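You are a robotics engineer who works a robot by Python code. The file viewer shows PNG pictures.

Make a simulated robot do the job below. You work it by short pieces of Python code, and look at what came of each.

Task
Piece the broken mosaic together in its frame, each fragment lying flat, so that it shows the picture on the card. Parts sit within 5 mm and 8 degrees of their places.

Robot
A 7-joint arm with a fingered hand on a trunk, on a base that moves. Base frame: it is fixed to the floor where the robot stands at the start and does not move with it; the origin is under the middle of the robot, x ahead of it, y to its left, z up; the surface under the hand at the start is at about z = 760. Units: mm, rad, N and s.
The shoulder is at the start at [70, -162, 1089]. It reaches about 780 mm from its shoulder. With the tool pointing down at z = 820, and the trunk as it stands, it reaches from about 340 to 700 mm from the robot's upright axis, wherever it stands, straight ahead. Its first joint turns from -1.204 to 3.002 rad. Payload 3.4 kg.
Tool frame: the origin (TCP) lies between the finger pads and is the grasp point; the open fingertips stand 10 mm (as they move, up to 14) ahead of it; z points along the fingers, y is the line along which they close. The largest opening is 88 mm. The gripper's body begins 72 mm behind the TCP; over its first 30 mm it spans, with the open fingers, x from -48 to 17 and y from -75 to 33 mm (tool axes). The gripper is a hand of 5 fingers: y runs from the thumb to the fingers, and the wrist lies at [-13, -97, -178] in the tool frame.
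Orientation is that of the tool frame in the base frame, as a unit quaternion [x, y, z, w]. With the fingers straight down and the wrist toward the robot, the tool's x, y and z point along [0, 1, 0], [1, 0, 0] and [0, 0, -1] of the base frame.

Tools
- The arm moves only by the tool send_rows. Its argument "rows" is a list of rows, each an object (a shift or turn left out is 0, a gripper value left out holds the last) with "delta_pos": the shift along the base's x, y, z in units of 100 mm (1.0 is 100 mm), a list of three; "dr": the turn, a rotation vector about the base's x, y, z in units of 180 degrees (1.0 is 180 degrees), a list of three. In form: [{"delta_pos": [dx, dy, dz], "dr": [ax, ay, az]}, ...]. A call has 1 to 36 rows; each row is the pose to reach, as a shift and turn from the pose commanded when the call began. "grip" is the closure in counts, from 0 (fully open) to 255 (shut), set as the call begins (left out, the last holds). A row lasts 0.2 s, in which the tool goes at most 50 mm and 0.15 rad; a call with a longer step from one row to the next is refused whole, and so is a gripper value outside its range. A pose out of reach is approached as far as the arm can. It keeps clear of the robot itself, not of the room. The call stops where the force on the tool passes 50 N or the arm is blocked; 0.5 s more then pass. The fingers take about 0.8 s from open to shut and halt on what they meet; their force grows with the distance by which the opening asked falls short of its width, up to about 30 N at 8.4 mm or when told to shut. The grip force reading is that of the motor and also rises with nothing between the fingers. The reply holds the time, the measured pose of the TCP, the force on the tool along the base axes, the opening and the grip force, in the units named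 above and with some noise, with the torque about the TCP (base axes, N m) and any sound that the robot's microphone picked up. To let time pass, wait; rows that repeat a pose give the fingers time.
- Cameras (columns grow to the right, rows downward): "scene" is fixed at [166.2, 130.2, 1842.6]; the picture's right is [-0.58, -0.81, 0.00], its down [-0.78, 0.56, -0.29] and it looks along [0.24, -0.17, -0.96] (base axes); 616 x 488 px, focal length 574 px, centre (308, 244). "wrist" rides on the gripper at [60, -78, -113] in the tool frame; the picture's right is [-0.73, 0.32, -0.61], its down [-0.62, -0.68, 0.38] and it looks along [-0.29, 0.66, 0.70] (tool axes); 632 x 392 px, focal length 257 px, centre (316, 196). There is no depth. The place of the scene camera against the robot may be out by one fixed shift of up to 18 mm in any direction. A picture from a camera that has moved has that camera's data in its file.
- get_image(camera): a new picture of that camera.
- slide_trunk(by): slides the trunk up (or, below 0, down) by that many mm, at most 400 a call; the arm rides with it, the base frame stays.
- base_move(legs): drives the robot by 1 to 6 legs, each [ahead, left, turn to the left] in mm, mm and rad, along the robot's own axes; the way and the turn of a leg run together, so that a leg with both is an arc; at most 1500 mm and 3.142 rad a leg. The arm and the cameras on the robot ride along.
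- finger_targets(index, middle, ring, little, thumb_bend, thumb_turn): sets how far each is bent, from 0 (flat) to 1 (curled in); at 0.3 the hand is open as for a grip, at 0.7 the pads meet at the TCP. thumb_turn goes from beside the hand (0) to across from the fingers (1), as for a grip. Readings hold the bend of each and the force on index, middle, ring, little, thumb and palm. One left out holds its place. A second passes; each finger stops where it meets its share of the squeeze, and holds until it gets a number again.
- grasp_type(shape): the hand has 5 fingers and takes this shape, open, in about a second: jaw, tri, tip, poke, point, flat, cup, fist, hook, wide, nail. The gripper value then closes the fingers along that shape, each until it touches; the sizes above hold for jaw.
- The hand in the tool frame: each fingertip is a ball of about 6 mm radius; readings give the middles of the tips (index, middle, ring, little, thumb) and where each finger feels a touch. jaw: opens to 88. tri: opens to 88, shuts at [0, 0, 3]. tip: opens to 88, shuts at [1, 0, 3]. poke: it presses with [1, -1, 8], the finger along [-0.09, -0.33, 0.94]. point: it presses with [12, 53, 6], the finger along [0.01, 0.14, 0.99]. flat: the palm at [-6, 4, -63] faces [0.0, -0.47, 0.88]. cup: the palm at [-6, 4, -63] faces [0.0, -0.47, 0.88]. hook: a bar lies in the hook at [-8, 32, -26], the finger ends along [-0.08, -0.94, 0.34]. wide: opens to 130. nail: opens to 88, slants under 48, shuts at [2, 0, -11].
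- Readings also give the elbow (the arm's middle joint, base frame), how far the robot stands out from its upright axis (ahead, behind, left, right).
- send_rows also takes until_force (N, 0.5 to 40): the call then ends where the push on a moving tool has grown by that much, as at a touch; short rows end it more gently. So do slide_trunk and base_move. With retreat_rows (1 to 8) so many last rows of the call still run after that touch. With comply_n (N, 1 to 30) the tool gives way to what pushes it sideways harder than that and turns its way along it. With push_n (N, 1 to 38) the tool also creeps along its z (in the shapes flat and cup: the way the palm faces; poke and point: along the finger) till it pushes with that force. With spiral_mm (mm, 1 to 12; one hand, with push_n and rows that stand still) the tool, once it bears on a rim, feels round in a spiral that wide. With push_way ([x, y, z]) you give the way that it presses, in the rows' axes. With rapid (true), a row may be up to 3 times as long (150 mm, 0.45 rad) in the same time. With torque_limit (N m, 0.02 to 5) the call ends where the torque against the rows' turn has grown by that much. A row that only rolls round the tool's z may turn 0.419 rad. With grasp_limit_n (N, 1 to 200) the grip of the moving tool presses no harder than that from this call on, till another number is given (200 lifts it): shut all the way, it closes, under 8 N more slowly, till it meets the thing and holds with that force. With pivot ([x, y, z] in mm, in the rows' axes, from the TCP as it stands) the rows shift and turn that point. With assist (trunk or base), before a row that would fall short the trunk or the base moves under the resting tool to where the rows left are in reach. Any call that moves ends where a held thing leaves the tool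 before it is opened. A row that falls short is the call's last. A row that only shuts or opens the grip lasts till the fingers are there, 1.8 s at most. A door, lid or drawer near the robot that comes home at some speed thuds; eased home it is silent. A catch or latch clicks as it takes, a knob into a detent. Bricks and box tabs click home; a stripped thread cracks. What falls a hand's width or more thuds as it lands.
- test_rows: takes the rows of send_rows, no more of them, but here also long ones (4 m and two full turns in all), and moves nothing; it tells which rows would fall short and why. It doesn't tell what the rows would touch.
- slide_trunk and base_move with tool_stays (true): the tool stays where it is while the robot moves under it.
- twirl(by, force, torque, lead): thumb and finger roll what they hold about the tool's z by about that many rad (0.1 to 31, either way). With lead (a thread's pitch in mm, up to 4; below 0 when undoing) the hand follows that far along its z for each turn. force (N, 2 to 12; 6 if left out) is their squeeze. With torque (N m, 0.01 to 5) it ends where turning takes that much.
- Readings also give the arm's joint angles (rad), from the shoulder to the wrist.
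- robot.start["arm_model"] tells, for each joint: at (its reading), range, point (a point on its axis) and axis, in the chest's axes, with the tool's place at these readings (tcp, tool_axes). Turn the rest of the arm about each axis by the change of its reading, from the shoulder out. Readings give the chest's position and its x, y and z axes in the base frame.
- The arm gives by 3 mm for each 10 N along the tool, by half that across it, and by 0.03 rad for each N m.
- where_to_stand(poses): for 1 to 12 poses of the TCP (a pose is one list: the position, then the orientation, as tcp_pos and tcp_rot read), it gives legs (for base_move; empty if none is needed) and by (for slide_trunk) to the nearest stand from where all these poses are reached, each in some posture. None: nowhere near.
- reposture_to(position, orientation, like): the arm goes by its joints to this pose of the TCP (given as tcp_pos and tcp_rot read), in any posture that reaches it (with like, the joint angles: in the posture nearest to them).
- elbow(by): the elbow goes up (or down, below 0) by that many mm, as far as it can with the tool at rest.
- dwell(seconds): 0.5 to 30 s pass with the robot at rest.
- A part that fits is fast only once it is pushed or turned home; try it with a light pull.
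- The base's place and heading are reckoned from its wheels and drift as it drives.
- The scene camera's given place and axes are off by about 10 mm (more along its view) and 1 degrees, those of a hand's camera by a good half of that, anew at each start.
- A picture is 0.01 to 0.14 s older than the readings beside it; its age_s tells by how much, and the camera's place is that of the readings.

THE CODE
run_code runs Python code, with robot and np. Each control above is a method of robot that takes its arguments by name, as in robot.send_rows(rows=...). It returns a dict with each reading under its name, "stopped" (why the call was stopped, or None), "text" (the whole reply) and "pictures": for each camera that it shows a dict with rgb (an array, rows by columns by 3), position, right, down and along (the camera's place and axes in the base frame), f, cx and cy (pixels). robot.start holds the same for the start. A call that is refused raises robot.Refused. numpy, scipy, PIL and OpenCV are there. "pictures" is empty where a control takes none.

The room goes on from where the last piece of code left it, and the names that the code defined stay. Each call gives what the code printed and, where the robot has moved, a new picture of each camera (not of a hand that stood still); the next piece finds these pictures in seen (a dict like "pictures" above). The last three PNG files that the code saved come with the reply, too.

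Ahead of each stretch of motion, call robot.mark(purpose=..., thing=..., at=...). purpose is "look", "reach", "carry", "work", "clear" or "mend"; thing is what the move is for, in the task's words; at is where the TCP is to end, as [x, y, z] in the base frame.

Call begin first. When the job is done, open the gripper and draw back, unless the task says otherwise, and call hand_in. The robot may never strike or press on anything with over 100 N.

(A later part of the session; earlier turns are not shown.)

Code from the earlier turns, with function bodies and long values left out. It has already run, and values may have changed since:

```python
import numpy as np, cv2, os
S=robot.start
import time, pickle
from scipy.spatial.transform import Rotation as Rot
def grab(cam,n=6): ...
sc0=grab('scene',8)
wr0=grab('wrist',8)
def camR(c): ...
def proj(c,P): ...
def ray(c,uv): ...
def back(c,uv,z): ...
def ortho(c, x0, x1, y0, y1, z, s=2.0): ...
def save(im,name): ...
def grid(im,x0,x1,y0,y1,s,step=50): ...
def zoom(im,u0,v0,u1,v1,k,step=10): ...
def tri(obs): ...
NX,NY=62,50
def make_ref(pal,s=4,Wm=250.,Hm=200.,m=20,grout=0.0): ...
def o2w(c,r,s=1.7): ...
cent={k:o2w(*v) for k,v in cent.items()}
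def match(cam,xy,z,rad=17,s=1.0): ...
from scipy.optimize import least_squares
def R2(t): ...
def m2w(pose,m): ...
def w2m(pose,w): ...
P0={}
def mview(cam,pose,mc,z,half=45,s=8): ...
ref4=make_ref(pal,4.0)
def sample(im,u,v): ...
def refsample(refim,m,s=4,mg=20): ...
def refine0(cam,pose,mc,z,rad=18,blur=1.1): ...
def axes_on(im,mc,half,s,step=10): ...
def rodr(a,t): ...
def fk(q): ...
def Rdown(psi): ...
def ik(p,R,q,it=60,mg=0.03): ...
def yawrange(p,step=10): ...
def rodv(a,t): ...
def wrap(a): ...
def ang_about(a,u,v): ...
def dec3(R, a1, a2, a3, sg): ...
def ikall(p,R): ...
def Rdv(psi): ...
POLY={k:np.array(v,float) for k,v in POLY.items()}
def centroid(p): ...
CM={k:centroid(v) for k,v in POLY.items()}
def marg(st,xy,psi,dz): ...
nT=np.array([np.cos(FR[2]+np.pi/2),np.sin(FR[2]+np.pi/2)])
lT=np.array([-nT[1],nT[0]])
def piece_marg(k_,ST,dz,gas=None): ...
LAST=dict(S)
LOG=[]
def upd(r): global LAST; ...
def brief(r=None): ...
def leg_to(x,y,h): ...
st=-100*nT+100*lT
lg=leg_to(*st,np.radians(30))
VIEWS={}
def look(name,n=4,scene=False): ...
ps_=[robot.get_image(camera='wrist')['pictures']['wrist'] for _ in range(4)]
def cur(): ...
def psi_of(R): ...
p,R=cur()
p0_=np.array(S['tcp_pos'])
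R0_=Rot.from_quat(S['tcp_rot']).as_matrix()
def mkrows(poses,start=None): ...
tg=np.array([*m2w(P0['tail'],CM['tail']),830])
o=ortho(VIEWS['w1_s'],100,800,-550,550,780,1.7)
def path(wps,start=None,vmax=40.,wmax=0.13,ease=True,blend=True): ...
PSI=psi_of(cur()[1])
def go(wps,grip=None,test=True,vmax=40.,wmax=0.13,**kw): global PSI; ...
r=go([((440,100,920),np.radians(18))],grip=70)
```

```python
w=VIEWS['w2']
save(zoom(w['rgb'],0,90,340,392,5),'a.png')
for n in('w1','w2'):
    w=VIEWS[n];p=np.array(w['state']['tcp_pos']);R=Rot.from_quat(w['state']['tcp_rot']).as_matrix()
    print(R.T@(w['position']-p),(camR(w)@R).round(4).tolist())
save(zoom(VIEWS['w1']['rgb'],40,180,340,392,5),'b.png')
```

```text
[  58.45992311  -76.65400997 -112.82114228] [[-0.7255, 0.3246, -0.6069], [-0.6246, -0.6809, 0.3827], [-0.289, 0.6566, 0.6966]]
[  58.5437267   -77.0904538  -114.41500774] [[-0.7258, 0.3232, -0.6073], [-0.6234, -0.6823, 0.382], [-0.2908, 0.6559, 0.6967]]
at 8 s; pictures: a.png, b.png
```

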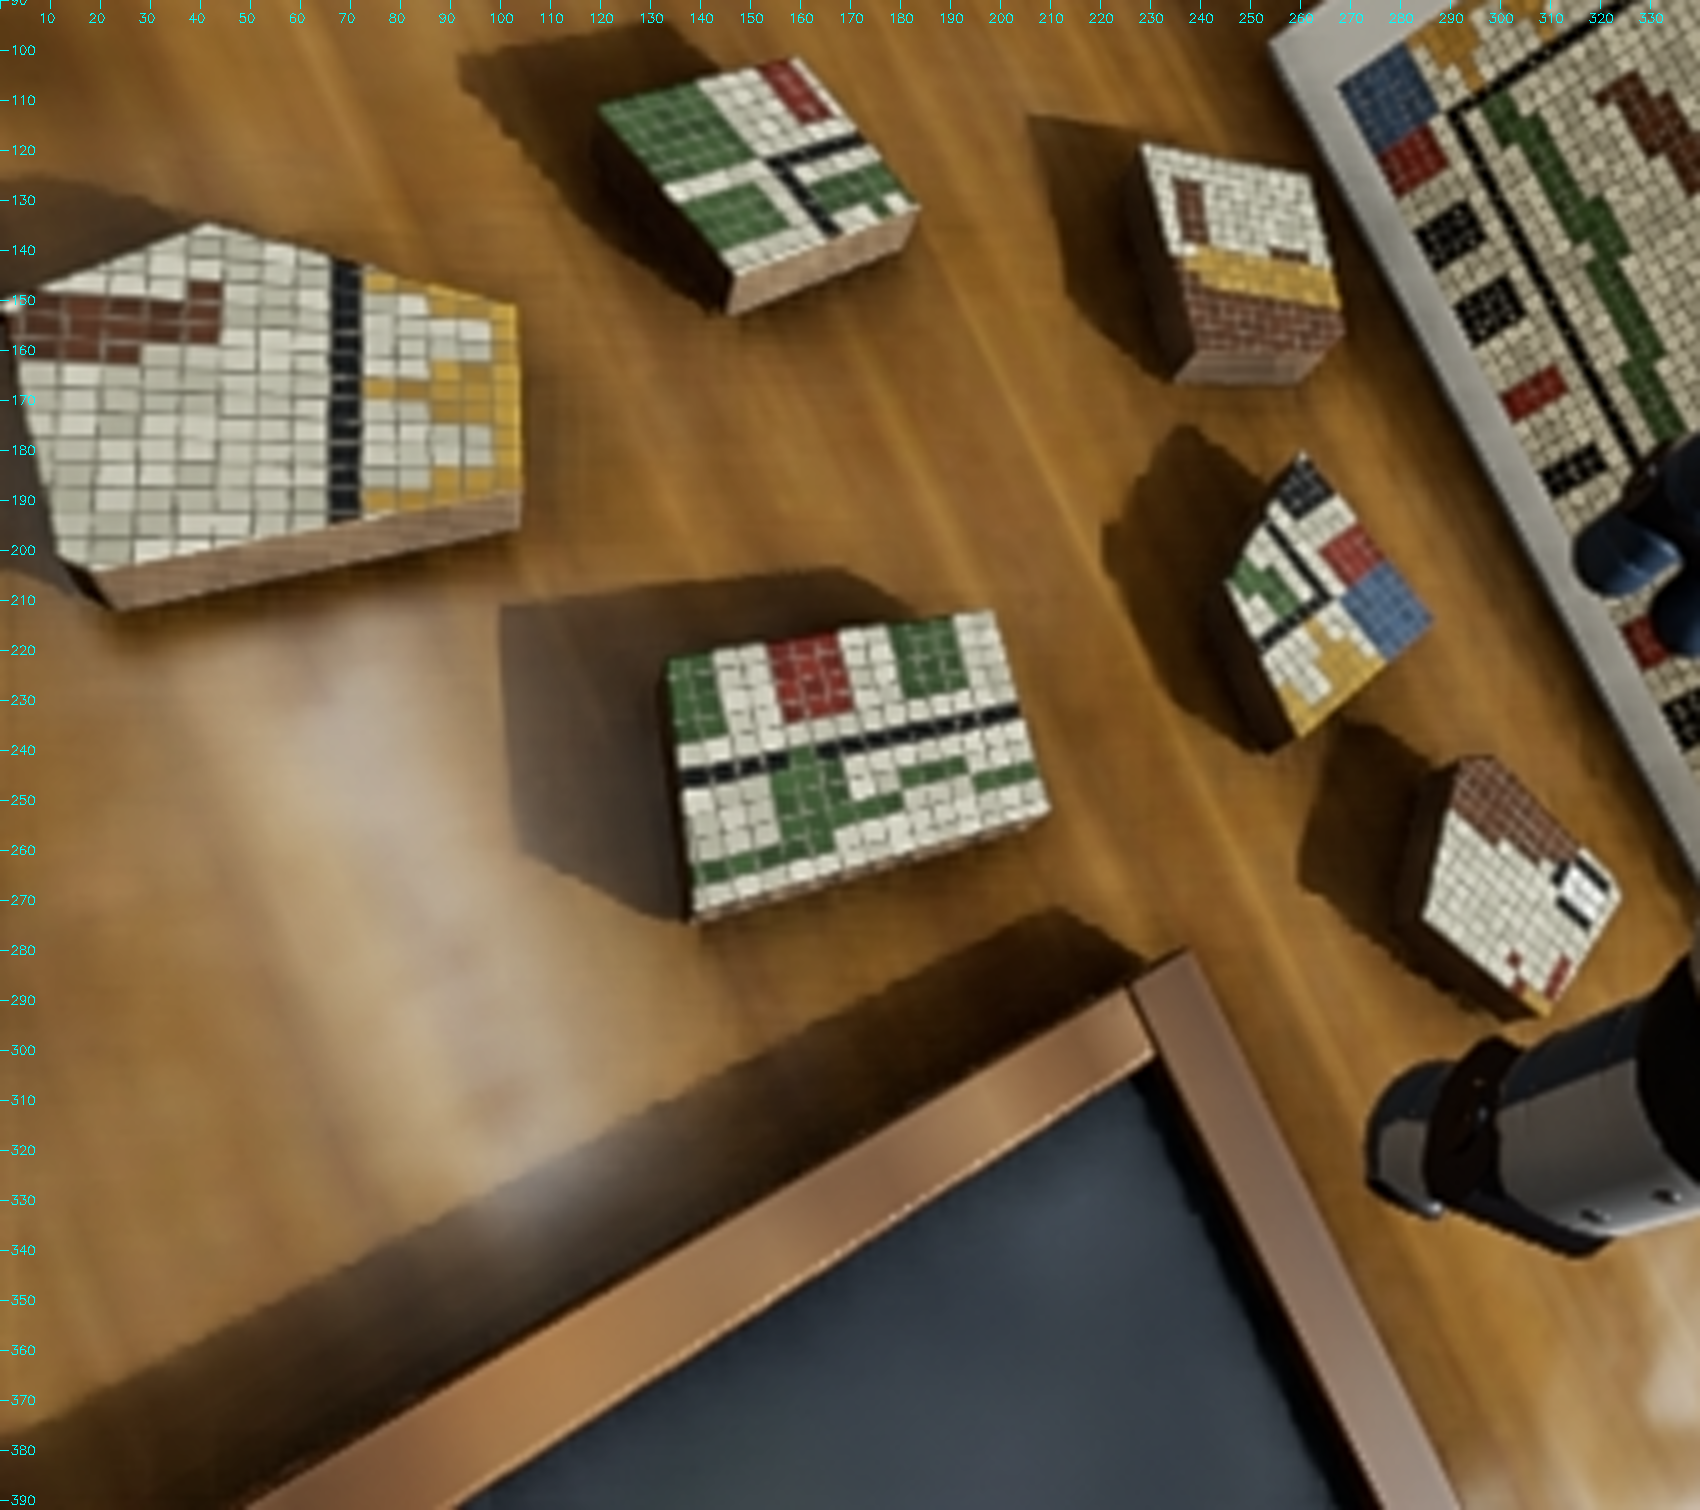

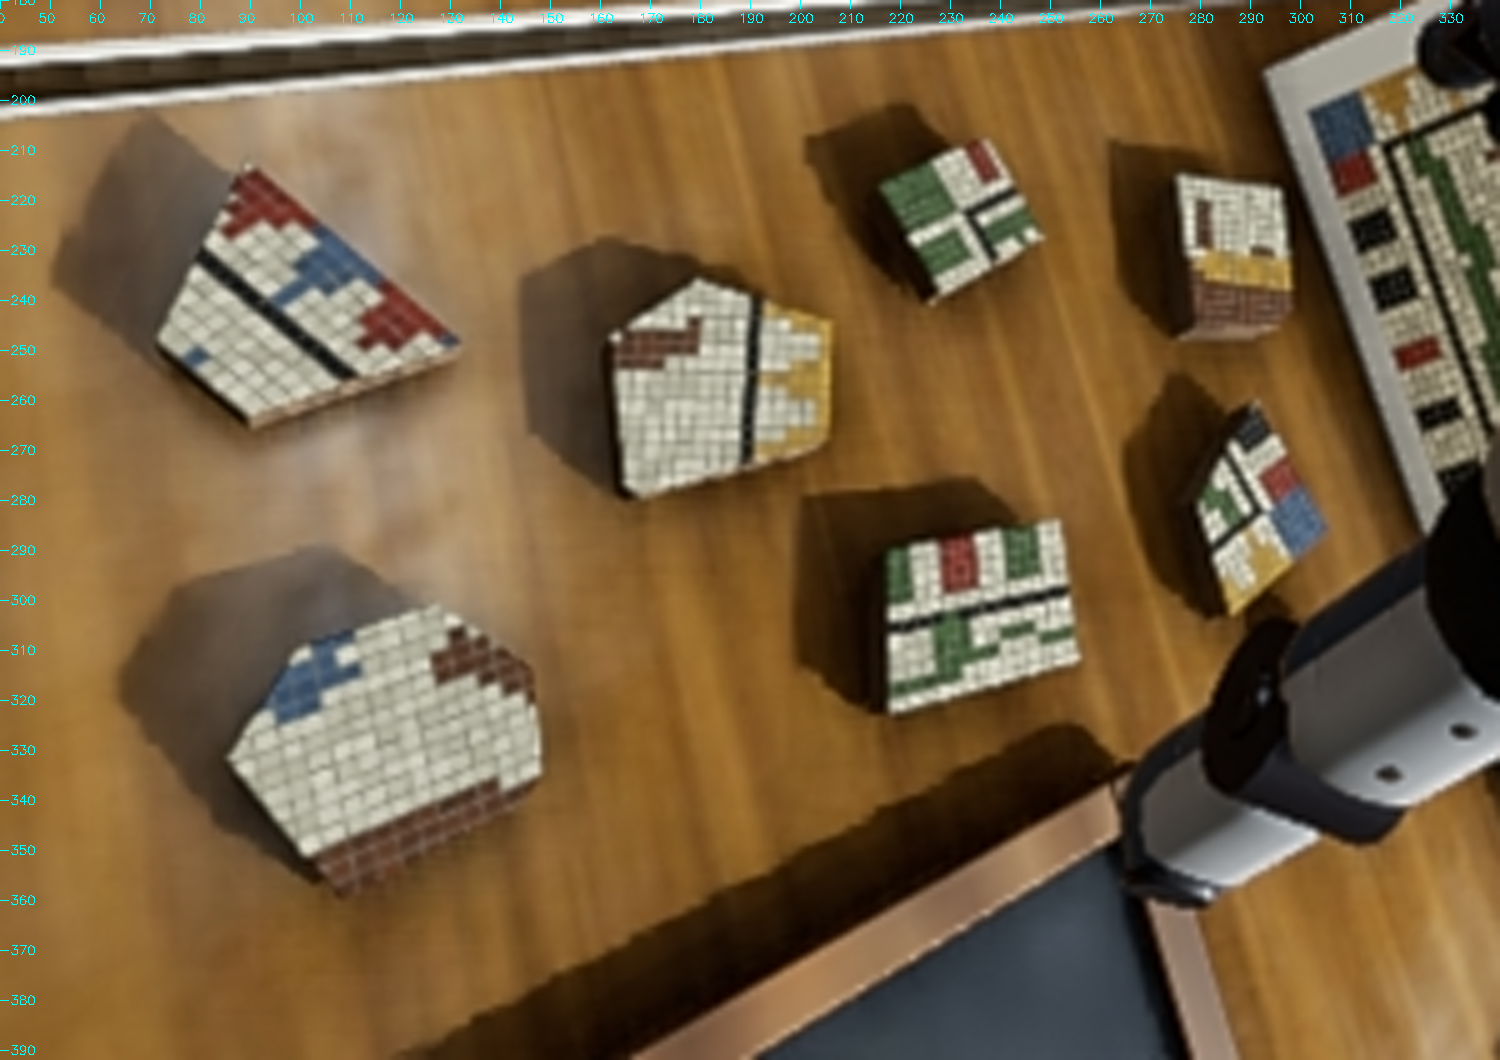

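```python
pal=np.array([[205,202,185],[100,55,38],[150,42,38],[200,155,55],[68,100,52],[68,100,140],[25,25,25],[80,45,90],[240,240,240]],np.float32)
TS=8;TM=10
def make_tex():
    im=make_ref(pal,TS,m=TM)
    H_,W_=im.shape[:2]; u=(np.arange(W_)+.5)/TS-TM; v=(np.arange(H_)+.5)/TS-TM
    du=np.abs((u/(250/NX)+.5)%1-.5)*250/NX; dv=np.abs((v/4+.5)%1-.5)*4
    g=1-(1-0.62*np.exp(-du**2/(2*.33**2)))[None,:]*(1-0.62*np.exp(-dv**2/(2*.33**2)))[:,None]
    return (im*(1-g[...,None])+np.array([115,108,98.])*g[...,None]).astype(np.float32)
TEX=make_tex()
TEXP={sg:cv2.GaussianBlur(TEX,(0,0),sg*TS) for sg in(0.1,0.2,0.35)}
A_tex=np.array([[1/TS,0,.5/TS-TM-125],[0,-1/TS,100+TM-.5/TS],[0,0,1]])  # tex pixel -> mosaic mm
def Hpose(cam,Rm,tm):
    # plane with axes Rm (3x3), origin tm -> pixel homography
    K=np.array([[cam['f'],0,cam['cx']],[0,cam['f'],cam['cy']],[0,0,1]]);Rc=camR(cam)
    return K@np.c_[Rc@Rm[:,0],Rc@Rm[:,1],Rc@(tm-cam['position'])]
def Rz(t): return np.array([[np.cos(t),-np.sin(t),0],[np.sin(t),np.cos(t),0],[0,0,1]])
def Hflat(cam,pose,z): return Hpose(cam,Rz(pose[2]),np.array([pose[0],pose[1],z]))
def ap(H,m):
    q=np.c_[m,np.ones(len(m))]@H.T; return q[:,:2]/q[:,2:]
def edges(poly):
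    e=np.roll(poly,-1,0)-poly; n=np.c_[e[:,1],-e[:,0]]/np.linalg.norm(e,axis=1)[:,None]
    c=poly.mean(0); n*=np.sign(((poly-c)*n).sum(1))[:,None]
    return n,(n*poly).sum(1)
def inside(poly,m,er=0):
    n,d=edges(poly); return ((m@n.T-d)<-er).all(-1)
def Hfrom(cp,uv):
    A=[];b=[]
    for (x,y),(u,v) in zip(cp,uv):
        A+= [[x,y,1,0,0,0,-u*x,-u*y],[0,0,0,x,y,1,-v*x,-v*y]]; b+=[u,v]
    return np.r_[np.linalg.solve(np.array(A),np.array(b)),1].reshape(3,3)
def ctrl(k): return CM[k]+18*np.array([[-1,-1],[1,-1],[1,1],[-1,1.]])
def render(H,box,sig,scale):
    u0,v0,u1,v1=box; ss=3
    Sx=np.array([[1/ss,0,u0+.5/ss],[0,1/ss,v0+.5/ss],[0,0,1]])
    Mx=np.linalg.inv(A_tex)@np.linalg.inv(H)@Sx
    tx=TEXP[0.1 if scale>1.4 else 0.2 if scale>0.7 else 0.35]
    im=cv2.warpPerspective(tx,Mx,((u1-u0)*ss,(v1-v0)*ss),flags=cv2.INTER_LINEAR|cv2.WARP_INVERSE_MAP,borderMode=cv2.BORDER_REPLICATE)
    im=cv2.GaussianBlur(im,(0,0),sig*ss)
    return im[1::3,1::3]
Mt0=np.array([59.,-77.3,-113.]); Mr0=Rot.from_matrix(np.array([[-0.7260,0.3230,-0.6071],[-0.6235,-0.6817,0.3828],[-0.2902,0.6564,0.6964]])).as_matrix()
def toolproj(P):
    q=(np.asarray(P,float)-MT)@MR.T; return np.stack([316+FW*q[...,0]/q[...,2],196+FW*q[...,1]/q[...,2]],-1),q[...,2]
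MT=Mt0.copy();MR=Mr0.copy();FW=256.9
def handmask(state,fingers=True):
    m=np.zeros((392,632),np.uint8)
    cv2.fillPoly(m,[np.int32([(380,165),(398,143),(440,143),(632,215),(632,392),(455,392),(425,295),(362,328),(335,300),(337,255),(360,220),(385,205)])],1)
    tp=np.array(state['fingertips']); uv,d=toolproj(tp)
    def cap(a,ra,b,rb):
        for t in np.linspace(0,1,15):
            c=np.array(a)*(1-t)+np.array(b)*t; cv2.circle(m,(int(c[0]),int(c[1])),int(ra*(1-t)+rb*t),1,-1)
    cap(uv[4],17,uv[4]+[20,0],22); cap(uv[4]+[20,0],22,(365,292),30)
    if fingers:
        for i in (0,1): cap(uv[i],12,uv[i]+[18,-15],15); cap(uv[i]+[18,-15],15,(400,175),22)
    return m>0
def fitH(view,k,H0,par=None,occ=None,er=1.5,sigs=(1.5,0.9,0.55),minfrac=0.3,show=False):
    """register fragment k's top; par: optional (p0, func p->H)"""
    img=view['rgb'].astype(np.float32); cp=ctrl(k); poly=POLY[k]
    if par is None: p=ap(H0,cp).ravel(); fH=lambda p:Hfrom(cp,p.reshape(4,2)); eps=np.full(8,0.01)
    else: p,fH,eps=par; p=np.array(p,float)
    H=fH(p); uv=ap(H,poly); 
    if (np.c_[poly,np.ones(len(poly))]@H0.T)[:,2].min()<=0: return None
    u0,v0=np.maximum(np.floor(uv.min(0)).astype(int)-6,0);u1,v1=np.minimum(np.ceil(uv.max(0)).astype(int)+6,img.shape[1::-1])
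    if u1-u0<12 or v1-v0<12: return None
    box=(u0,v0,u1,v1); area=cv2.contourArea(uv.astype(np.float32)); scale=np.sqrt(area/cv2.contourArea(poly.astype(np.float32)))
    V,U=np.mgrid[v0:v1,u0:u1]; px=np.stack([U+.5,V+.5],-1).reshape(-1,2)
    free=np.ones(U.shape,bool) if occ is None else ~occ[v0:v1,u0:u1]
    for sg in sigs:
        ex=np.sqrt(max(sg**2-0.55**2,0)); I_=img[v0:v1,u0:u1]
        if ex>0: I_=cv2.GaussianBlur(I_,(0,0),ex)
        wt=np.ones(U.shape)
        for it in range(8):
            H=fH(p); m=ap(np.linalg.inv(H),px)
            mk=inside(poly,m,er+(0.4+ex)/scale).reshape(U.shape)&free
            if mk.sum()<minfrac*area*0.6 or mk.sum()<60: return None
            Rr=render(H,box,sg,scale); lap=Rr-cv2.GaussianBlur(Rr,(0,0),1.0)
            mm=m[mk.ravel()]; lum=Rr[mk].mean(1,keepdims=True); gxy=(mm-CM[k])/30
            w=wt[mk]; pred=np.zeros((mk.sum(),3)); gain=np.zeros((4,3))
            Jp=[]
            base=ap(H,mm)
            D=np.stack([(ap(fH(p+eps[i]*np.eye(len(p))[i]),mm)-base)/eps[i] for i in range(len(p))],-1)
            full=np.zeros_like(Rr); As=[]
            for c in range(3):
                A=np.c_[Rr[mk],np.ones(mk.sum())*100,lap[mk][:,c],lum*gxy]
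                reg=np.diag([1,1,1,0,1,1,1.])*300; pr=np.zeros(7); pr[c]=1
                co=np.linalg.solve((A*w[:,None]).T@A+reg,(A*w[:,None]).T@I_[mk][:,c]+reg@pr)
                pred[:,c]=A@co; full[...,c]=Rr@co[:3]+lap[...,c]*co[4]; As.append(A)
            res=I_[mk]-pred
            gx=np.gradient(full,axis=1)[mk];gy=np.gradient(full,axis=0)[mk]
            Jm=-(gx[:,:,None]*D[:,0,None,:]+gy[:,:,None]*D[:,1,None,:])
            rm=np.zeros(U.shape,np.float32); rm[mk]=(res**2).mean(1); rs=cv2.GaussianBlur(rm,(0,0),1.5)/np.maximum(cv2.GaussianBlur(mk.astype(np.float32),(0,0),1.5),1e-3)
            s2=max(np.median(rs[mk]),25); wt=1/(1+(rs/(4*s2))**2); w=wt[mk]
            Jw=(Jm*np.sqrt(w)[:,None,None]).reshape(-1,len(p)); rw=(res*np.sqrt(w)[:,None]).ravel()
            N=Jw.T@Jw; dp=np.linalg.solve(N+1e-3*np.diag(np.diag(N))*(10 if ex>0 else 0.1),Jw.T@rw)
            mv=np.abs(D@dp).max()
            if mv>2: dp*=2/mv
            p=p+0.8*dp
            if mv<0.02: break
    H=fH(p); rms=np.sqrt((rw**2).sum()/(3*w.sum()))
    out=dict(H=H,p=p,uv=ap(H,cp),info=N/(rms**2*12),rms=rms,frac=mk.sum()/area,scale=scale,con=float(I_[mk].std()))
    return out
def coarse(cam,k,pose,z,rng=22,occ=None,dth=(-4,0,4)):
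    s=1.0; best=None
    pm=POLY[k]; half=48
    n=int(2*half); r,c=np.mgrid[0:n,0:n]; m=np.stack([CM[k][0]-half+(c+.5),CM[k][1]+half-(r+.5)],-1)
    t=refsample(cv2.GaussianBlur(ref4,(0,0),3),m.reshape(-1,2)).reshape(n,n,3).astype(np.float32)
    mk=inside(pm,m,0.5).astype(np.float32)
    for d in dth:
        th=pose[2]+np.radians(d); ps=np.r_[m2w(pose,CM[k])-R2(th)@CM[k],th]
        o=mview(cam,ps,CM[k],z,half+rng,1.0)
        res=cv2.matchTemplate(o,t,cv2.TM_CCOEFF_NORMED,mask=np.dstack([mk]*3)); res[~np.isfinite(res)]=-1
        i,j=np.unravel_index(res.argmax(),res.shape)
        if best is None or res.max()>best[0]: best=(res.max(),np.r_[ps[:2]+R2(th)@np.array([j-rng,rng-i]),th])
    return best
# the two fragments uncovered by the base move
for k_,xy in {'T3':o2w(1425,415),'B3':o2w(1615,445)}.items():
    b,sec=match(VIEWS['w1_s'],xy,780); print(k_,np.round(b,1),np.round(sec,1))
    th=np.radians(-90-b[1]); mc=np.array([b[2]-125,100-b[3]]); P0[k_]=np.r_[np.array(xy)-R2(th)@mc,th]
for k_,xy in {'head':(445,-230),'haunch':(420,-355)}.items():
    print(k_,back(wr0,np.array({'head':(250,305),'haunch':(309,361)}[k_]),780))
OBS={}
t=time.time()
for vn in ('w0','w1','w2'):
    v=VIEWS[vn]; occ=handmask(v['state'])
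    for k_ in P0:
        c=np.r_[m2w(P0[k_],CM[k_]),780]
        if (c-v['position'])@v['along']<50: continue
        uv=proj(v,c)
        if not(10<uv[0]<620 and 10<uv[1]<385) or occ[int(uv[1]),int(uv[0])]: continue
        sc_,ps=coarse(v,k_,P0[k_],780)
        o=fitH(v,k_,Hflat(v,ps,780),occ=occ) if sc_>0.55 else None
        print(vn,k_,round(sc_,2),np.round(m2w(ps,CM[k_])-c[:2],1),o and (round(o['rms'],1),round(o['frac'],2),round(o['scale'],2),np.sqrt(np.diag(np.linalg.inv(o['info']))).round(2).max()))
        if o: OBS[vn,k_]=o
print(time.time()-t)
```

```text
T3 [ 26.1  44.  167.5  30.5] [ 37.3 308.  208.5  99.5]
B3 [ 35.7 212.  179.5 175.5] [ 46.3 304.  225.5 123.5]
head [ 467.11694025 -227.86703829  780.        ]
haunch [ 442.57755188 -361.60430789  780.        ]
w0 belly 0.48 [2. 1.] None
w0 cBL 0.9 [5. 2.] (np.float64(11.4), np.float64(0.81), np.float64(0.88), np.float64(0.46))
w0 tail 0.93 [7.2 5.3] (np.float64(10.1), np.float64(0.82), np.float64(0.8), np.float64(0.23))
w0 L1 0.88 [10.5  9.9] (np.float64(11.2), np.float64(0.83), np.float64(0.63), np.float64(0.24))
w0 T1 0.87 [ 9.2 14.4] (np.float64(13.2), np.float64(0.83), np.float64(0.46), np.float64(0.26))
w0 cTL 0.91 [11.5 18.1] (np.float64(10.2), np.float64(0.79), np.float64(0.41), np.float64(0.45))
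w0 T3 0.69 [14.6 16.5] (np.float64(13.6), np.float64(0.83), np.float64(0.5), np.float64(0.28))
w1 belly 0.92 [3.3 1.5] (np.float64(11.6), np.float64(0.78), np.float64(0.48), np.float64(0.54))
w1 cBL 0.91 [6. 4.] (np.float64(13.4), np.float64(0.77), np.float64(0.54), np.float64(0.62))
w1 cBR 0.92 [ 4.  -0.9] (np.float64(9.5), np.float64(0.78), np.float64(0.58), np.float64(0.43))
w1 R1 0.87 [8.4 1.8] (np.float64(12.1), np.float64(0.82), np.float64(0.69), np.float64(0.17))
w1 L2 0.9 [ 6.6 -2.6] (np.float64(12.2), np.float64(0.82), np.float64(0.74), np.float64(0.21))
w1 bird 0.9 [10.9 -1.7] (np.float64(9.6), np.float64(0.85), np.float64(1.02), np.float64(0.14))
w1 T2 0.86 [ 8.2 -5.7] (np.float64(11.0), np.float64(0.8), np.float64(0.93), np.float64(0.19))
w2 belly 0.93 [3.3 1.5] (np.float64(10.1), np.float64(0.82), np.float64(0.69), np.float64(0.32))
w2 cBL 0.91 [6. 3.] (np.float64(11.9), np.float64(0.81), np.float64(0.78), np.float64(0.4))
w2 tail 0.94 [8.2 5.5] (np.float64(9.5), np.float64(0.8), np.float64(0.77), np.float64(0.24))
w2 cBR 0.9 [ 5.  -1.9] (np.float64(10.3), np.float64(0.8), np.float64(0.97), np.float64(0.3))
w2 R1 0.84 [8.  0.9] (np.float64(13.3), np.float64(0.83), np.float64(1.17), np.float64(0.11))
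w2 L2 0.87 [ 7.5 -3.1] (np.float64(12.8), np.float64(0.85), np.float64(1.44), np.float64(0.09))
w2 L1 0.73 [11.7 10.6] (np.float64(11.1), np.float64(0.81), np.float64(0.69), np.float64(0.19))
w2 T1 0.9 [10.4 12.8] (np.float64(10.7), np.float64(0.46), np.float64(0.49), np.float64(0.58))
5.785221576690674
at 8 s; pictures: none, as the robot has not moved
```

```python
for k_,xy in {'head':(467,-228),'haunch':(442.5,-361.6)}.items():
    best=None
    for a in range(0,360,6):
        th=np.radians(a); ps=np.r_[np.array(xy)-R2(th)@CM[k_],th]
        c=coarse(wr0,k_,ps,780,rng=12,dth=(0,))
        if best is None or c[0]>best[0]: best=c
    print(k_,best); P0[k_]=best[1]
    o=fitH(wr0,k_,Hflat(wr0,best[1],780),occ=handmask(wr0['state']))
    print(o and (o['rms'],o['frac']))
    if o: OBS['w0',k_]=o
for vn,kk in (('w0_s',cent.keys()),('w2_s',['T3','B3'])):
    for k_ in kk:
        ps=coarse(VIEWS[vn],k_,P0[k_],780,rng=6,dth=(0,))[1]
        o=fitH(VIEWS[vn],k_,Hflat(VIEWS[vn],ps,780))
        print(vn,k_,round(o['rms'],1),np.sqrt(np.diag(np.linalg.inv(o['info']))).round(2).max(),end='; '); OBS[vn,k_]=o
def toolpose(st): return np.array(st['tcp_pos'],float),Rot.from_quat(st['tcp_rot']).as_matrix()
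def mkcam(pos,Rc,like,f=None):
    return dict(position=pos,right=Rc[0],down=Rc[1],along=Rc[2],f=f or like['f'],cx=like['cx'],cy=like['cy'],rgb=like['rgb'],state=like.get('state'))
def rv(v): return Rot.from_rotvec(v).as_matrix()
class Prob:
    def __init__(s): s.idx={};s.x0=[];s.sig=[]
    def add(s,n,x0,sig):
        x0=np.atleast_1d(np.array(x0,float)); s.idx[n]=slice(len(s.x0),len(s.x0)+len(x0)); s.x0+=list(x0); s.sig+=list(np.broadcast_to(sig,x0.shape))
    def solve(s,terms,iters=12,verbose=False):
        # terms: list of (names, func(dict)->residual)
        x=np.array(s.x0);x0=x.copy();sig=np.array(s.sig);n=len(x)
        for it in range(iters):
            N=np.diag(1/sig**2);g=(x-x0)/sig**2;s.chi=[]
            for names,f in terms:
                d={k:x[s.idx[k]].copy() for k in names}; r=f(d); cols=[];ii=[]
                for k in names:
                    for j in range(len(d[k])):
                        e=1e-5; d[k][j]+=e; cols.append((f(d)-r)/e); d[k][j]-=e; ii.append(s.idx[k].start+j)
                Jm=np.array(cols).T; c2=(r@r)/len(r); s.chi.append(np.sqrt(c2)); w=1/(1+c2/9)
                N[np.ix_(ii,ii)]+=w*Jm.T@Jm; g[ii]+=w*Jm.T@r
            dx=-np.linalg.solve(N,g); x+=dx
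            if np.abs(dx/np.sqrt(np.diag(np.linalg.inv(N)))).max()<0.02: break
        s.x=x;s.cov=np.linalg.inv(N);s.sd=np.sqrt(np.diag(s.cov))
    def __getitem__(s,k): return s.x[s.idx[k]]
    def e(s,k): return s.sd[s.idx[k]]
def sqrtinfo(info,floor=0.05):
    C=np.linalg.inv(info)+floor**2*np.eye(len(info)); return np.linalg.cholesky(np.linalg.inv(C)).T
STAND={'w0':0,'w1':1,'w2':1}
def wcam(d,vn):
    v=VIEWS[vn];p,R=toolpose(v['state']); e=d['v_'+vn]; p=p+e[:3]; R=rv(e[3:])@R
    b=d['st%d'%STAND[vn]]; p=Rz(b[2])@p+np.r_[b[:2],0]; R=Rz(b[2])@R
    m=d['mount']; return mkcam(p+R@(Mt0+m[:3]),Mr0@rv(m[3:]).T@R.T,v,256.9+d['fw'][0])
def scam(d,vn='w0_s'):
    m=d['scene']; R0=Rot.from_matrix(camR(sc0)).as_matrix(); return mkcam(sc0['position']+m[:3],R0@rv(m[3:]).T,VIEWS[vn])
def cpose(k,pose): return np.r_[m2w(pose,CM[k]),pose[2]]
pb=Prob(); pb.add('mount',np.zeros(6),[6,6,6,.012,.012,.012]); pb.add('scene',np.zeros(6),[15,15,20,.025,.025,.025]); pb.add('fw',0,0.5)
pb.add('z',780,10); pb.add('sc',[1,1],.03); pb.add('st0',np.zeros(3),[4,4,.01]); pb.add('st1',np.zeros(3),1e-4)
for vn in STAND: pb.add('v_'+vn,np.zeros(6),[.3,.3,.3,.002,.002,.002])
for k_ in P0: pb.add('p_'+k_,cpose(k_,P0[k_]),[50,50,.5])
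terms=[]
def mkterm(vn,k_,o,pn=None,zn='z'):
    Ls=sqrtinfo(o['info']); cp=ctrl(k_)-CM[k_]; pn=pn or 'p_'+k_
    def f(d):
        c=scam(d) if vn.endswith('_s') else wcam(d,vn); p=d[pn]
        w=(cp*d['sc'])@R2(p[2]).T+p[:2]
        return Ls@(proj(c,np.c_[w,np.full(4,d[zn][0])])-o['uv']).ravel()
    return ([pn,zn,'sc']+(['scene'] if vn.endswith('_s') else ['mount','fw','v_'+vn,'st%d'%STAND[vn]]),f)
terms=[mkterm(vn,k_,o) for (vn,k_),o in OBS.items()]
pb.solve(terms)
print()
for k_ in ('mount','scene','fw','z','sc','st0','v_w0','v_w1','v_w2'): print(k_,pb[k_].round(4),pb.e(k_).round(4))
print([(k_,round(c,1)) for k_,c in zip(OBS,pb.chi)])
```

```text
head (np.float32(0.9386035), array([ 517.35868384, -257.16273995,    2.19911486]))
(np.float64(9.622838360920397), np.float64(0.795858758664376))
haunch (np.float32(0.8265519), array([ 497.5851381 , -359.39014383,    5.86430629]))
(np.float64(8.992624773464948), np.float64(0.6239457952884689))
w0_s belly 15.9 0.54; w0_s cBL 18.1 0.74; w0_s tail 16.7 0.57; w0_s cBR 11.2 0.4; w0_s R1 18.0 0.25; w0_s L2 15.8 0.38; w0_s bird 15.1 0.33; w0_s T2 17.1 0.36; w0_s L1 16.7 0.4; w0_s T1 17.5 0.24; w0_s cTL 13.9 0.42; w0_s B1 17.1 0.3; w0_s cTR 17.5 0.37; w0_s R2 16.5 0.21; w0_s B2 16.9 0.4; w0_s paw 12.7 0.12; w2_s T3 18.4 0.26; w2_s B3 19.3 0.37; 
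mount [-1.0655e+00  6.7560e-01 -2.5702e+00 -4.2000e-03  1.1000e-03  1.6000e-03] [4.0805e+00 3.1145e+00 4.9849e+00 1.8000e-03 1.3000e-03 7.1000e-03]
scene [ 2.51700e-01  7.98600e-01 -2.60317e+01 -2.70000e-03 -1.57000e-02
  1.50000e-02] [4.3103e+00 3.3587e+00 5.4663e+00 1.5000e-03 2.9000e-03 7.0000e-03]
fw [0.0093] [0.2924]
z [779.2828] [5.0504]
sc [0.9973 0.9982] [0.0029 0.0029]
st0 [-0.08    2.6407 -0.006 ] [1.4637 1.5936 0.0024]
v_w0 [-0.0005  0.0149  0.1373 -0.0004 -0.0006 -0.0005] [0.2993 0.2993 0.271  0.0014 0.0015 0.0019]
v_w1 [-0.0254  0.0906 -0.1447  0.0005  0.0003  0.0015] [0.2907 0.2901 0.2703 0.0015 0.0014 0.0014]
v_w2 [ 0.0164 -0.1095  0.0139 -0.0003  0.0004 -0.0011] [0.2879 0.2874 0.2903 0.0013 0.0014 0.0014]
[(('w0', 'cBL'), np.float64(0.7)), (('w0', 'tail'), np.float64(0.8)), (('w0', 'L1'), np.float64(0.4)), (('w0', 'T1'), np.float64(0.5)), (('w0', 'cTL'), np.float64(0.7)), (('w0', 'T3'), np.float64(0.4)), (('w1', 'belly'), np.float64(1.0)), (('w1', 'cBL'), np.float64(0.6)), (('w1', 'cBR'), np.float64(0.4)), (('w1', 'R1'), np.float64(0.5)), (('w1', 'L2'), np.float64(0.5)), (('w1', 'bird'), np.float64(0.7)), (('w1', 'T2'), np.float64(0.3)), (('w2', 'belly'), np.float64(0.5)), (('w2', 'cBL'), np.float64(0.5)), (('w2', 'tail'), np.float64(0.9)), (('w2', 'cBR'), np.float64(0.6)), (('w2', 'R1'), np.float64(0.6)), (('w2', 'L2'), np.float64(0.4)), (('w2', 'L1'), np.float64(0.3)), (('w2', 'T1'), np.float64(0.5)), (('w0', 'head'), np.float64(1.1)), (('w0', 'haunch'), np.float64(0.9)), (('w0_s', 'belly'), np.float64(0.5)), (('w0_s', 'cBL'), np.float64(0.3)), (('w0_s', 'tail'), np.float64(0.6)), (('w0_s', 'cBR'), np.float64(0.4)), (('w0_s', 'R1'), np.float64(0.4)), (('w0_s', 'L2'), np.float64(0.4)), (('w0_s', 'bird'), np.float64(0.5)), (('w0_s', 'T2'), np.float64(0.4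)), (('w0_s', 'L1'), np.float64(0.4)), (('w0_s', 'T1'), np.float64(0.3)), (('w0_s', 'cTL'), np.float64(0.6)), (('w0_s', 'B1'), np.float64(0.3)), (('w0_s', 'cTR'), np.float64(0.2)), (('w0_s', 'R2'), np.float64(0.2)), (('w0_s', 'B2'), np.float64(0.7)), (('w0_s', 'paw'), np.float64(0.5)), (('w2_s', 'T3'), np.float64(0.2)), (('w2_s', 'B3'), np.float64(0.4))]
at 8 s; pictures: none, as the robot has not moved
```

```python
from scipy.special import erf
def rectH(view,H,mc,half=42,s=8):
    n=int(2*half*s); A=np.array([[1/s,0,mc[0]-half+.5/s],[0,-1/s,mc[1]+half-.5/s],[0,0,1]])
    return cv2.warpPerspective(view['rgb'].astype(np.float32),np.array([[1,0,-.5],[0,1,-.5],[0,0,1]])@H@A,(n,n),flags=cv2.INTER_CUBIC|cv2.WARP_INVERSE_MAP)
def showpiece(vn,k,H=None,s=7,half=42,poly=None):
    H=OBS[vn,k]['H'] if H is None else H
    im=axes_on(rectH(VIEWS[vn],H,CM[k],half,s),CM[k],half,s)
    pl=POLY[k] if poly is None else poly
    pp=np.c_[(pl[:,0]-CM[k][0]+half)*s-.5,(CM[k][1]+half-pl[:,1])*s-.5]
    cv2.polylines(im,[np.int32(pp*16)],True,(255,0,255),1,cv2.LINE_AA,4); cv2.putText(im,k+' '+vn,(150,im.shape[0]-8),0,0.7,(255,255,255),2)
    return im
ims=[showpiece(*a) for a in [('w2','L2'),('w2','R1'),('w2','cBR'),('w1','bird'),('w1','T2'),('w0','tail')]]
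save(np.vstack([np.hstack(ims[:3]),np.hstack(ims[3:])]),'a.png')
```

```text
at 8 s; pictures: a.png
```

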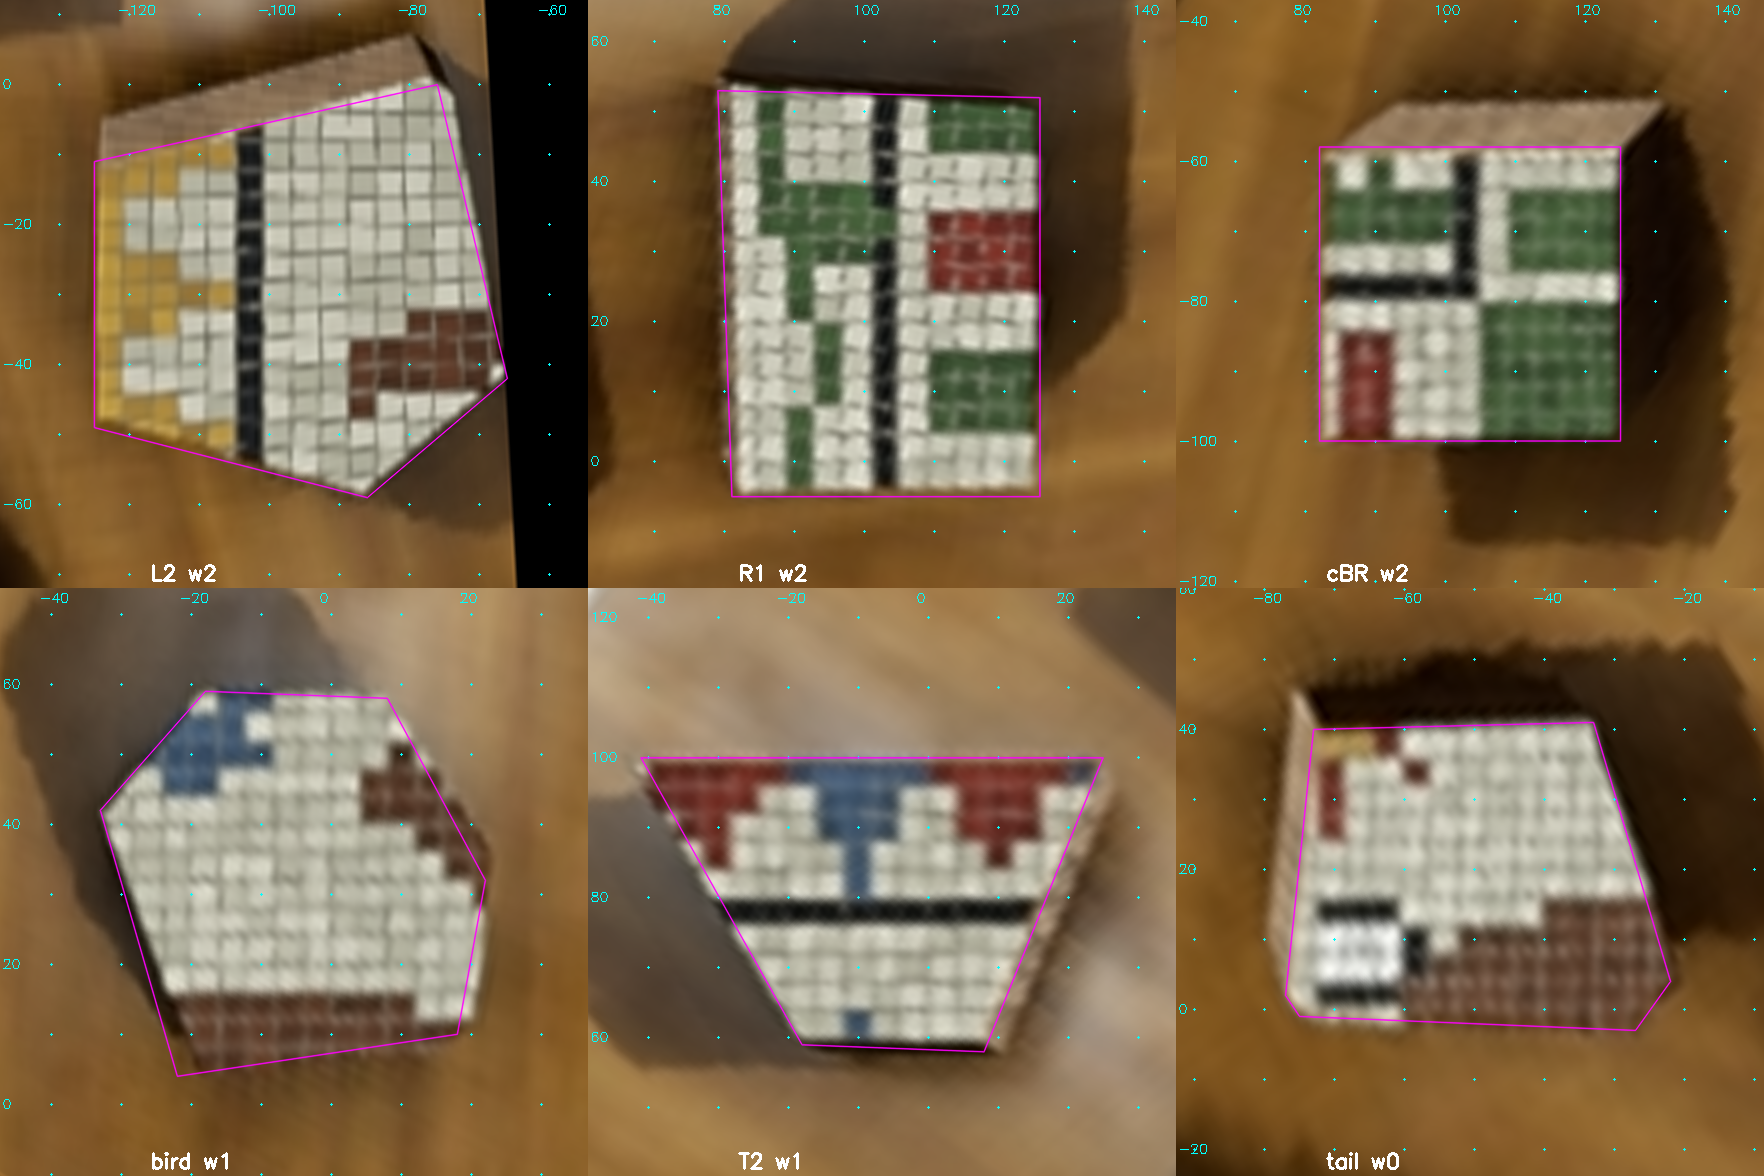

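```python
def edgepts(view,k,H,occ=None,rng=3.0,seglen=7.):
    img=view['rgb'].astype(np.float32); poly=POLY[k]; uv=ap(H,poly)
    u0,v0=np.maximum(np.floor(uv.min(0)).astype(int)-8,0);u1,v1=np.minimum(np.ceil(uv.max(0)).astype(int)+8,img.shape[1::-1])
    area=cv2.contourArea(uv.astype(np.float32)); scale=np.sqrt(area/cv2.contourArea(poly.astype(np.float32)))
    V,U=np.mgrid[v0:v1,u0:u1]; px=np.stack([U+.5,V+.5],-1).reshape(-1,2); m=ap(np.linalg.inv(H),px)
    Rr=render(H,(u0,v0,u1,v1),0.5,scale).reshape(-1,3); I_=img[v0:v1,u0:u1].reshape(-1,3)
    free=np.ones(len(m),bool) if occ is None else ~occ[v0:v1,u0:u1].ravel()
    mk=inside(poly,m,2+1/scale)&free
    A=np.c_[Rr,np.full(len(Rr),100)]; co=np.linalg.solve(A[mk].T@A[mk]+np.diag([300,300,300,0]),A[mk].T@I_[mk]+np.r_[np.eye(3)*300,[[0,0,0]]]); T=A@co
    n,d=edges(poly); out=[]
    for e in range(len(poly)):
        a,b=poly[e],poly[(e+1)%len(poly)]; Ln=np.linalg.norm(b-a); t_=(b-a)/Ln
        if Ln<9: continue
        ns=max(1,int((Ln-5)/seglen)); bs=np.linspace(2.5,Ln-2.5,ns+1)
        for s0,s1 in zip(bs[:-1],bs[1:]):
            c=a+t_*(s0+s1)/2; Jm=np.array([ap(H,c[None]+0.01*x)[0]-ap(H,c[None])[0] for x in np.eye(2)]).T/0.01
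            pxmm=1/np.linalg.norm(np.linalg.inv(Jm).T@n[e])
            dist=m@n[e]-d[e]; al=(m-a)@t_; best=[]
            lim=rng+2.0/pxmm
            sel=(al>s0)&(al<s1)&(np.abs(dist)<lim)
            if sel.sum()<10 or (~free[sel]).any(): continue
            offs=np.arange(-rng,rng+.01,0.1); cost=[]
            for o in offs:
                al_=0.5*(1-erf((dist[sel]-o)*pxmm/(0.5*np.sqrt(2))))[:,None]
                ww=(1-al_); B=((I_[sel]-al_*T[sel])*ww).sum(0)/max((ww**2).sum(),1e-6)
                cost.append(((I_[sel]-al_*T[sel]-ww*B)**2).mean())
            cost=np.array(cost); i=cost.argmin()
            if 0<i<len(offs)-1:
                good=offs[cost<cost[i]*(1+6/sel.sum())+1e-6]; sd=max(np.ptp(good)/2,0.12/pxmm)
                out.append((e,c+n[e]*offs[i],sd,offs[i],cost[i]))
    return out
EP={}
for (vn,k_),o in OBS.items():
    EP[vn,k_]=edgepts(VIEWS[vn],k_,o['H'],None if vn.endswith('_s') else handmask(VIEWS[vn]['state']))
NAMES=list(POLY); seeds0=np.array([CM[k] for k in NAMES])
def nb_of(k,pt):
    if pt[0]<-122: return 'W'
    if pt[0]>122: return 'E'
    if pt[1]<-97: return 'S'
    if pt[1]>97: return 'N'
    best=[]
    for j in NAMES:
        if j!=k: n,d=edges(POLY[j]); best.append(((n@pt-d).max(),j))
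    return min(best)[1]
def fit_vor(seeds0,show=True):
    rows=[]
    for (vn,k_),lst in EP.items():
        for e,pt,sd,off,c in lst:
            mid=(POLY[k_][e]+POLY[k_][(e+1)%len(POLY[k_])])/2
            rows.append((NAMES.index(k_),nb_of(k_,mid),pt,sd,vn.endswith('_s')))
    def f(x):
        s=x[:40].reshape(20,2); r=[]
        for i,j,pt,sd,issc in rows:
            if j in 'WESN': dd={'W':-125-pt[0],'E':pt[0]-125,'S':-100-pt[1],'N':pt[1]-100}[j]+x[41]
            else:
                sj=s[NAMES.index(j)]; n=(sj-s[i])/np.linalg.norm(sj-s[i]); dd=n@(pt-(sj+s[i])/2)+x[40]
            r.append((dd+issc*x[42])/np.hypot(sd,0.15))
        return np.r_[r,(s-seeds0).ravel()/30]
    r=least_squares(f,np.r_[seeds0.ravel(),0,0,0],loss='cauchy',f_scale=1.5)
    print('half gap, outer inset, scene bias',r.x[40:].round(2),'median resid',np.median(np.abs(r.fun)).round(2),'n',len(rows))
    return r.x[:40].reshape(20,2),r.x[40:],rows,r.fun
seeds,gp,rows,fun=fit_vor(seeds0)
def clip(poly,n,d):
    out=[]
    for a,b in zip(poly,np.roll(poly,-1,0)):
        da,db=a@n-d,b@n-d
        if da<=0: out.append(a)
        if da*db<0: out.append(a+(b-a)*da/(da-db))
    return np.array(out)
def vorpolys(seeds,g,go):
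    out={}
    for i,k in enumerate(NAMES):
        p=np.array([[-1,-1],[1,-1],[1,1],[-1,1.]])*[125-go,100-go]
        for j in range(20):
            if j!=i: n=(seeds[j]-seeds[i])/np.linalg.norm(seeds[j]-seeds[i]); p=clip(p,n,n@(seeds[i]+seeds[j])/2-g)
        out[k]=p
    return out
VP=vorpolys(seeds,gp[0],gp[1])
def drawlayout(PP,pts=None,s=6):
    im=cv2.resize(make_ref(pal,2,m=10),None,fx=s/2,fy=s/2,interpolation=cv2.INTER_NEAREST).astype(np.uint8)
    f=lambda m:np.int32(np.c_[(m[:,0]+135)*s-.5,(110-m[:,1])*s-.5]*16)
    for k,p in PP.items():
        cv2.polylines(im,[f(p)],True,(255,0,255),1,cv2.LINE_AA,4); c=f(CM[k][None])[0]//16; cv2.putText(im,k,(c[0]-25,c[1]),0,0.9,(0,0,255),2)
    for pt,issc in pts or []: cv2.circle(im,tuple(f(pt[None])[0].tolist()),32,(0,200,255) if issc else (255,0,0),-1,cv2.LINE_AA,4)
    return im
save(drawlayout(VP,[(r[2],r[4]) for r in rows]),'a.png')
```

```text
half gap, outer inset, scene bias [ 0.2   0.36 -0.18] median resid 0.69 n 865
at 8 s; pictures: a.png
```

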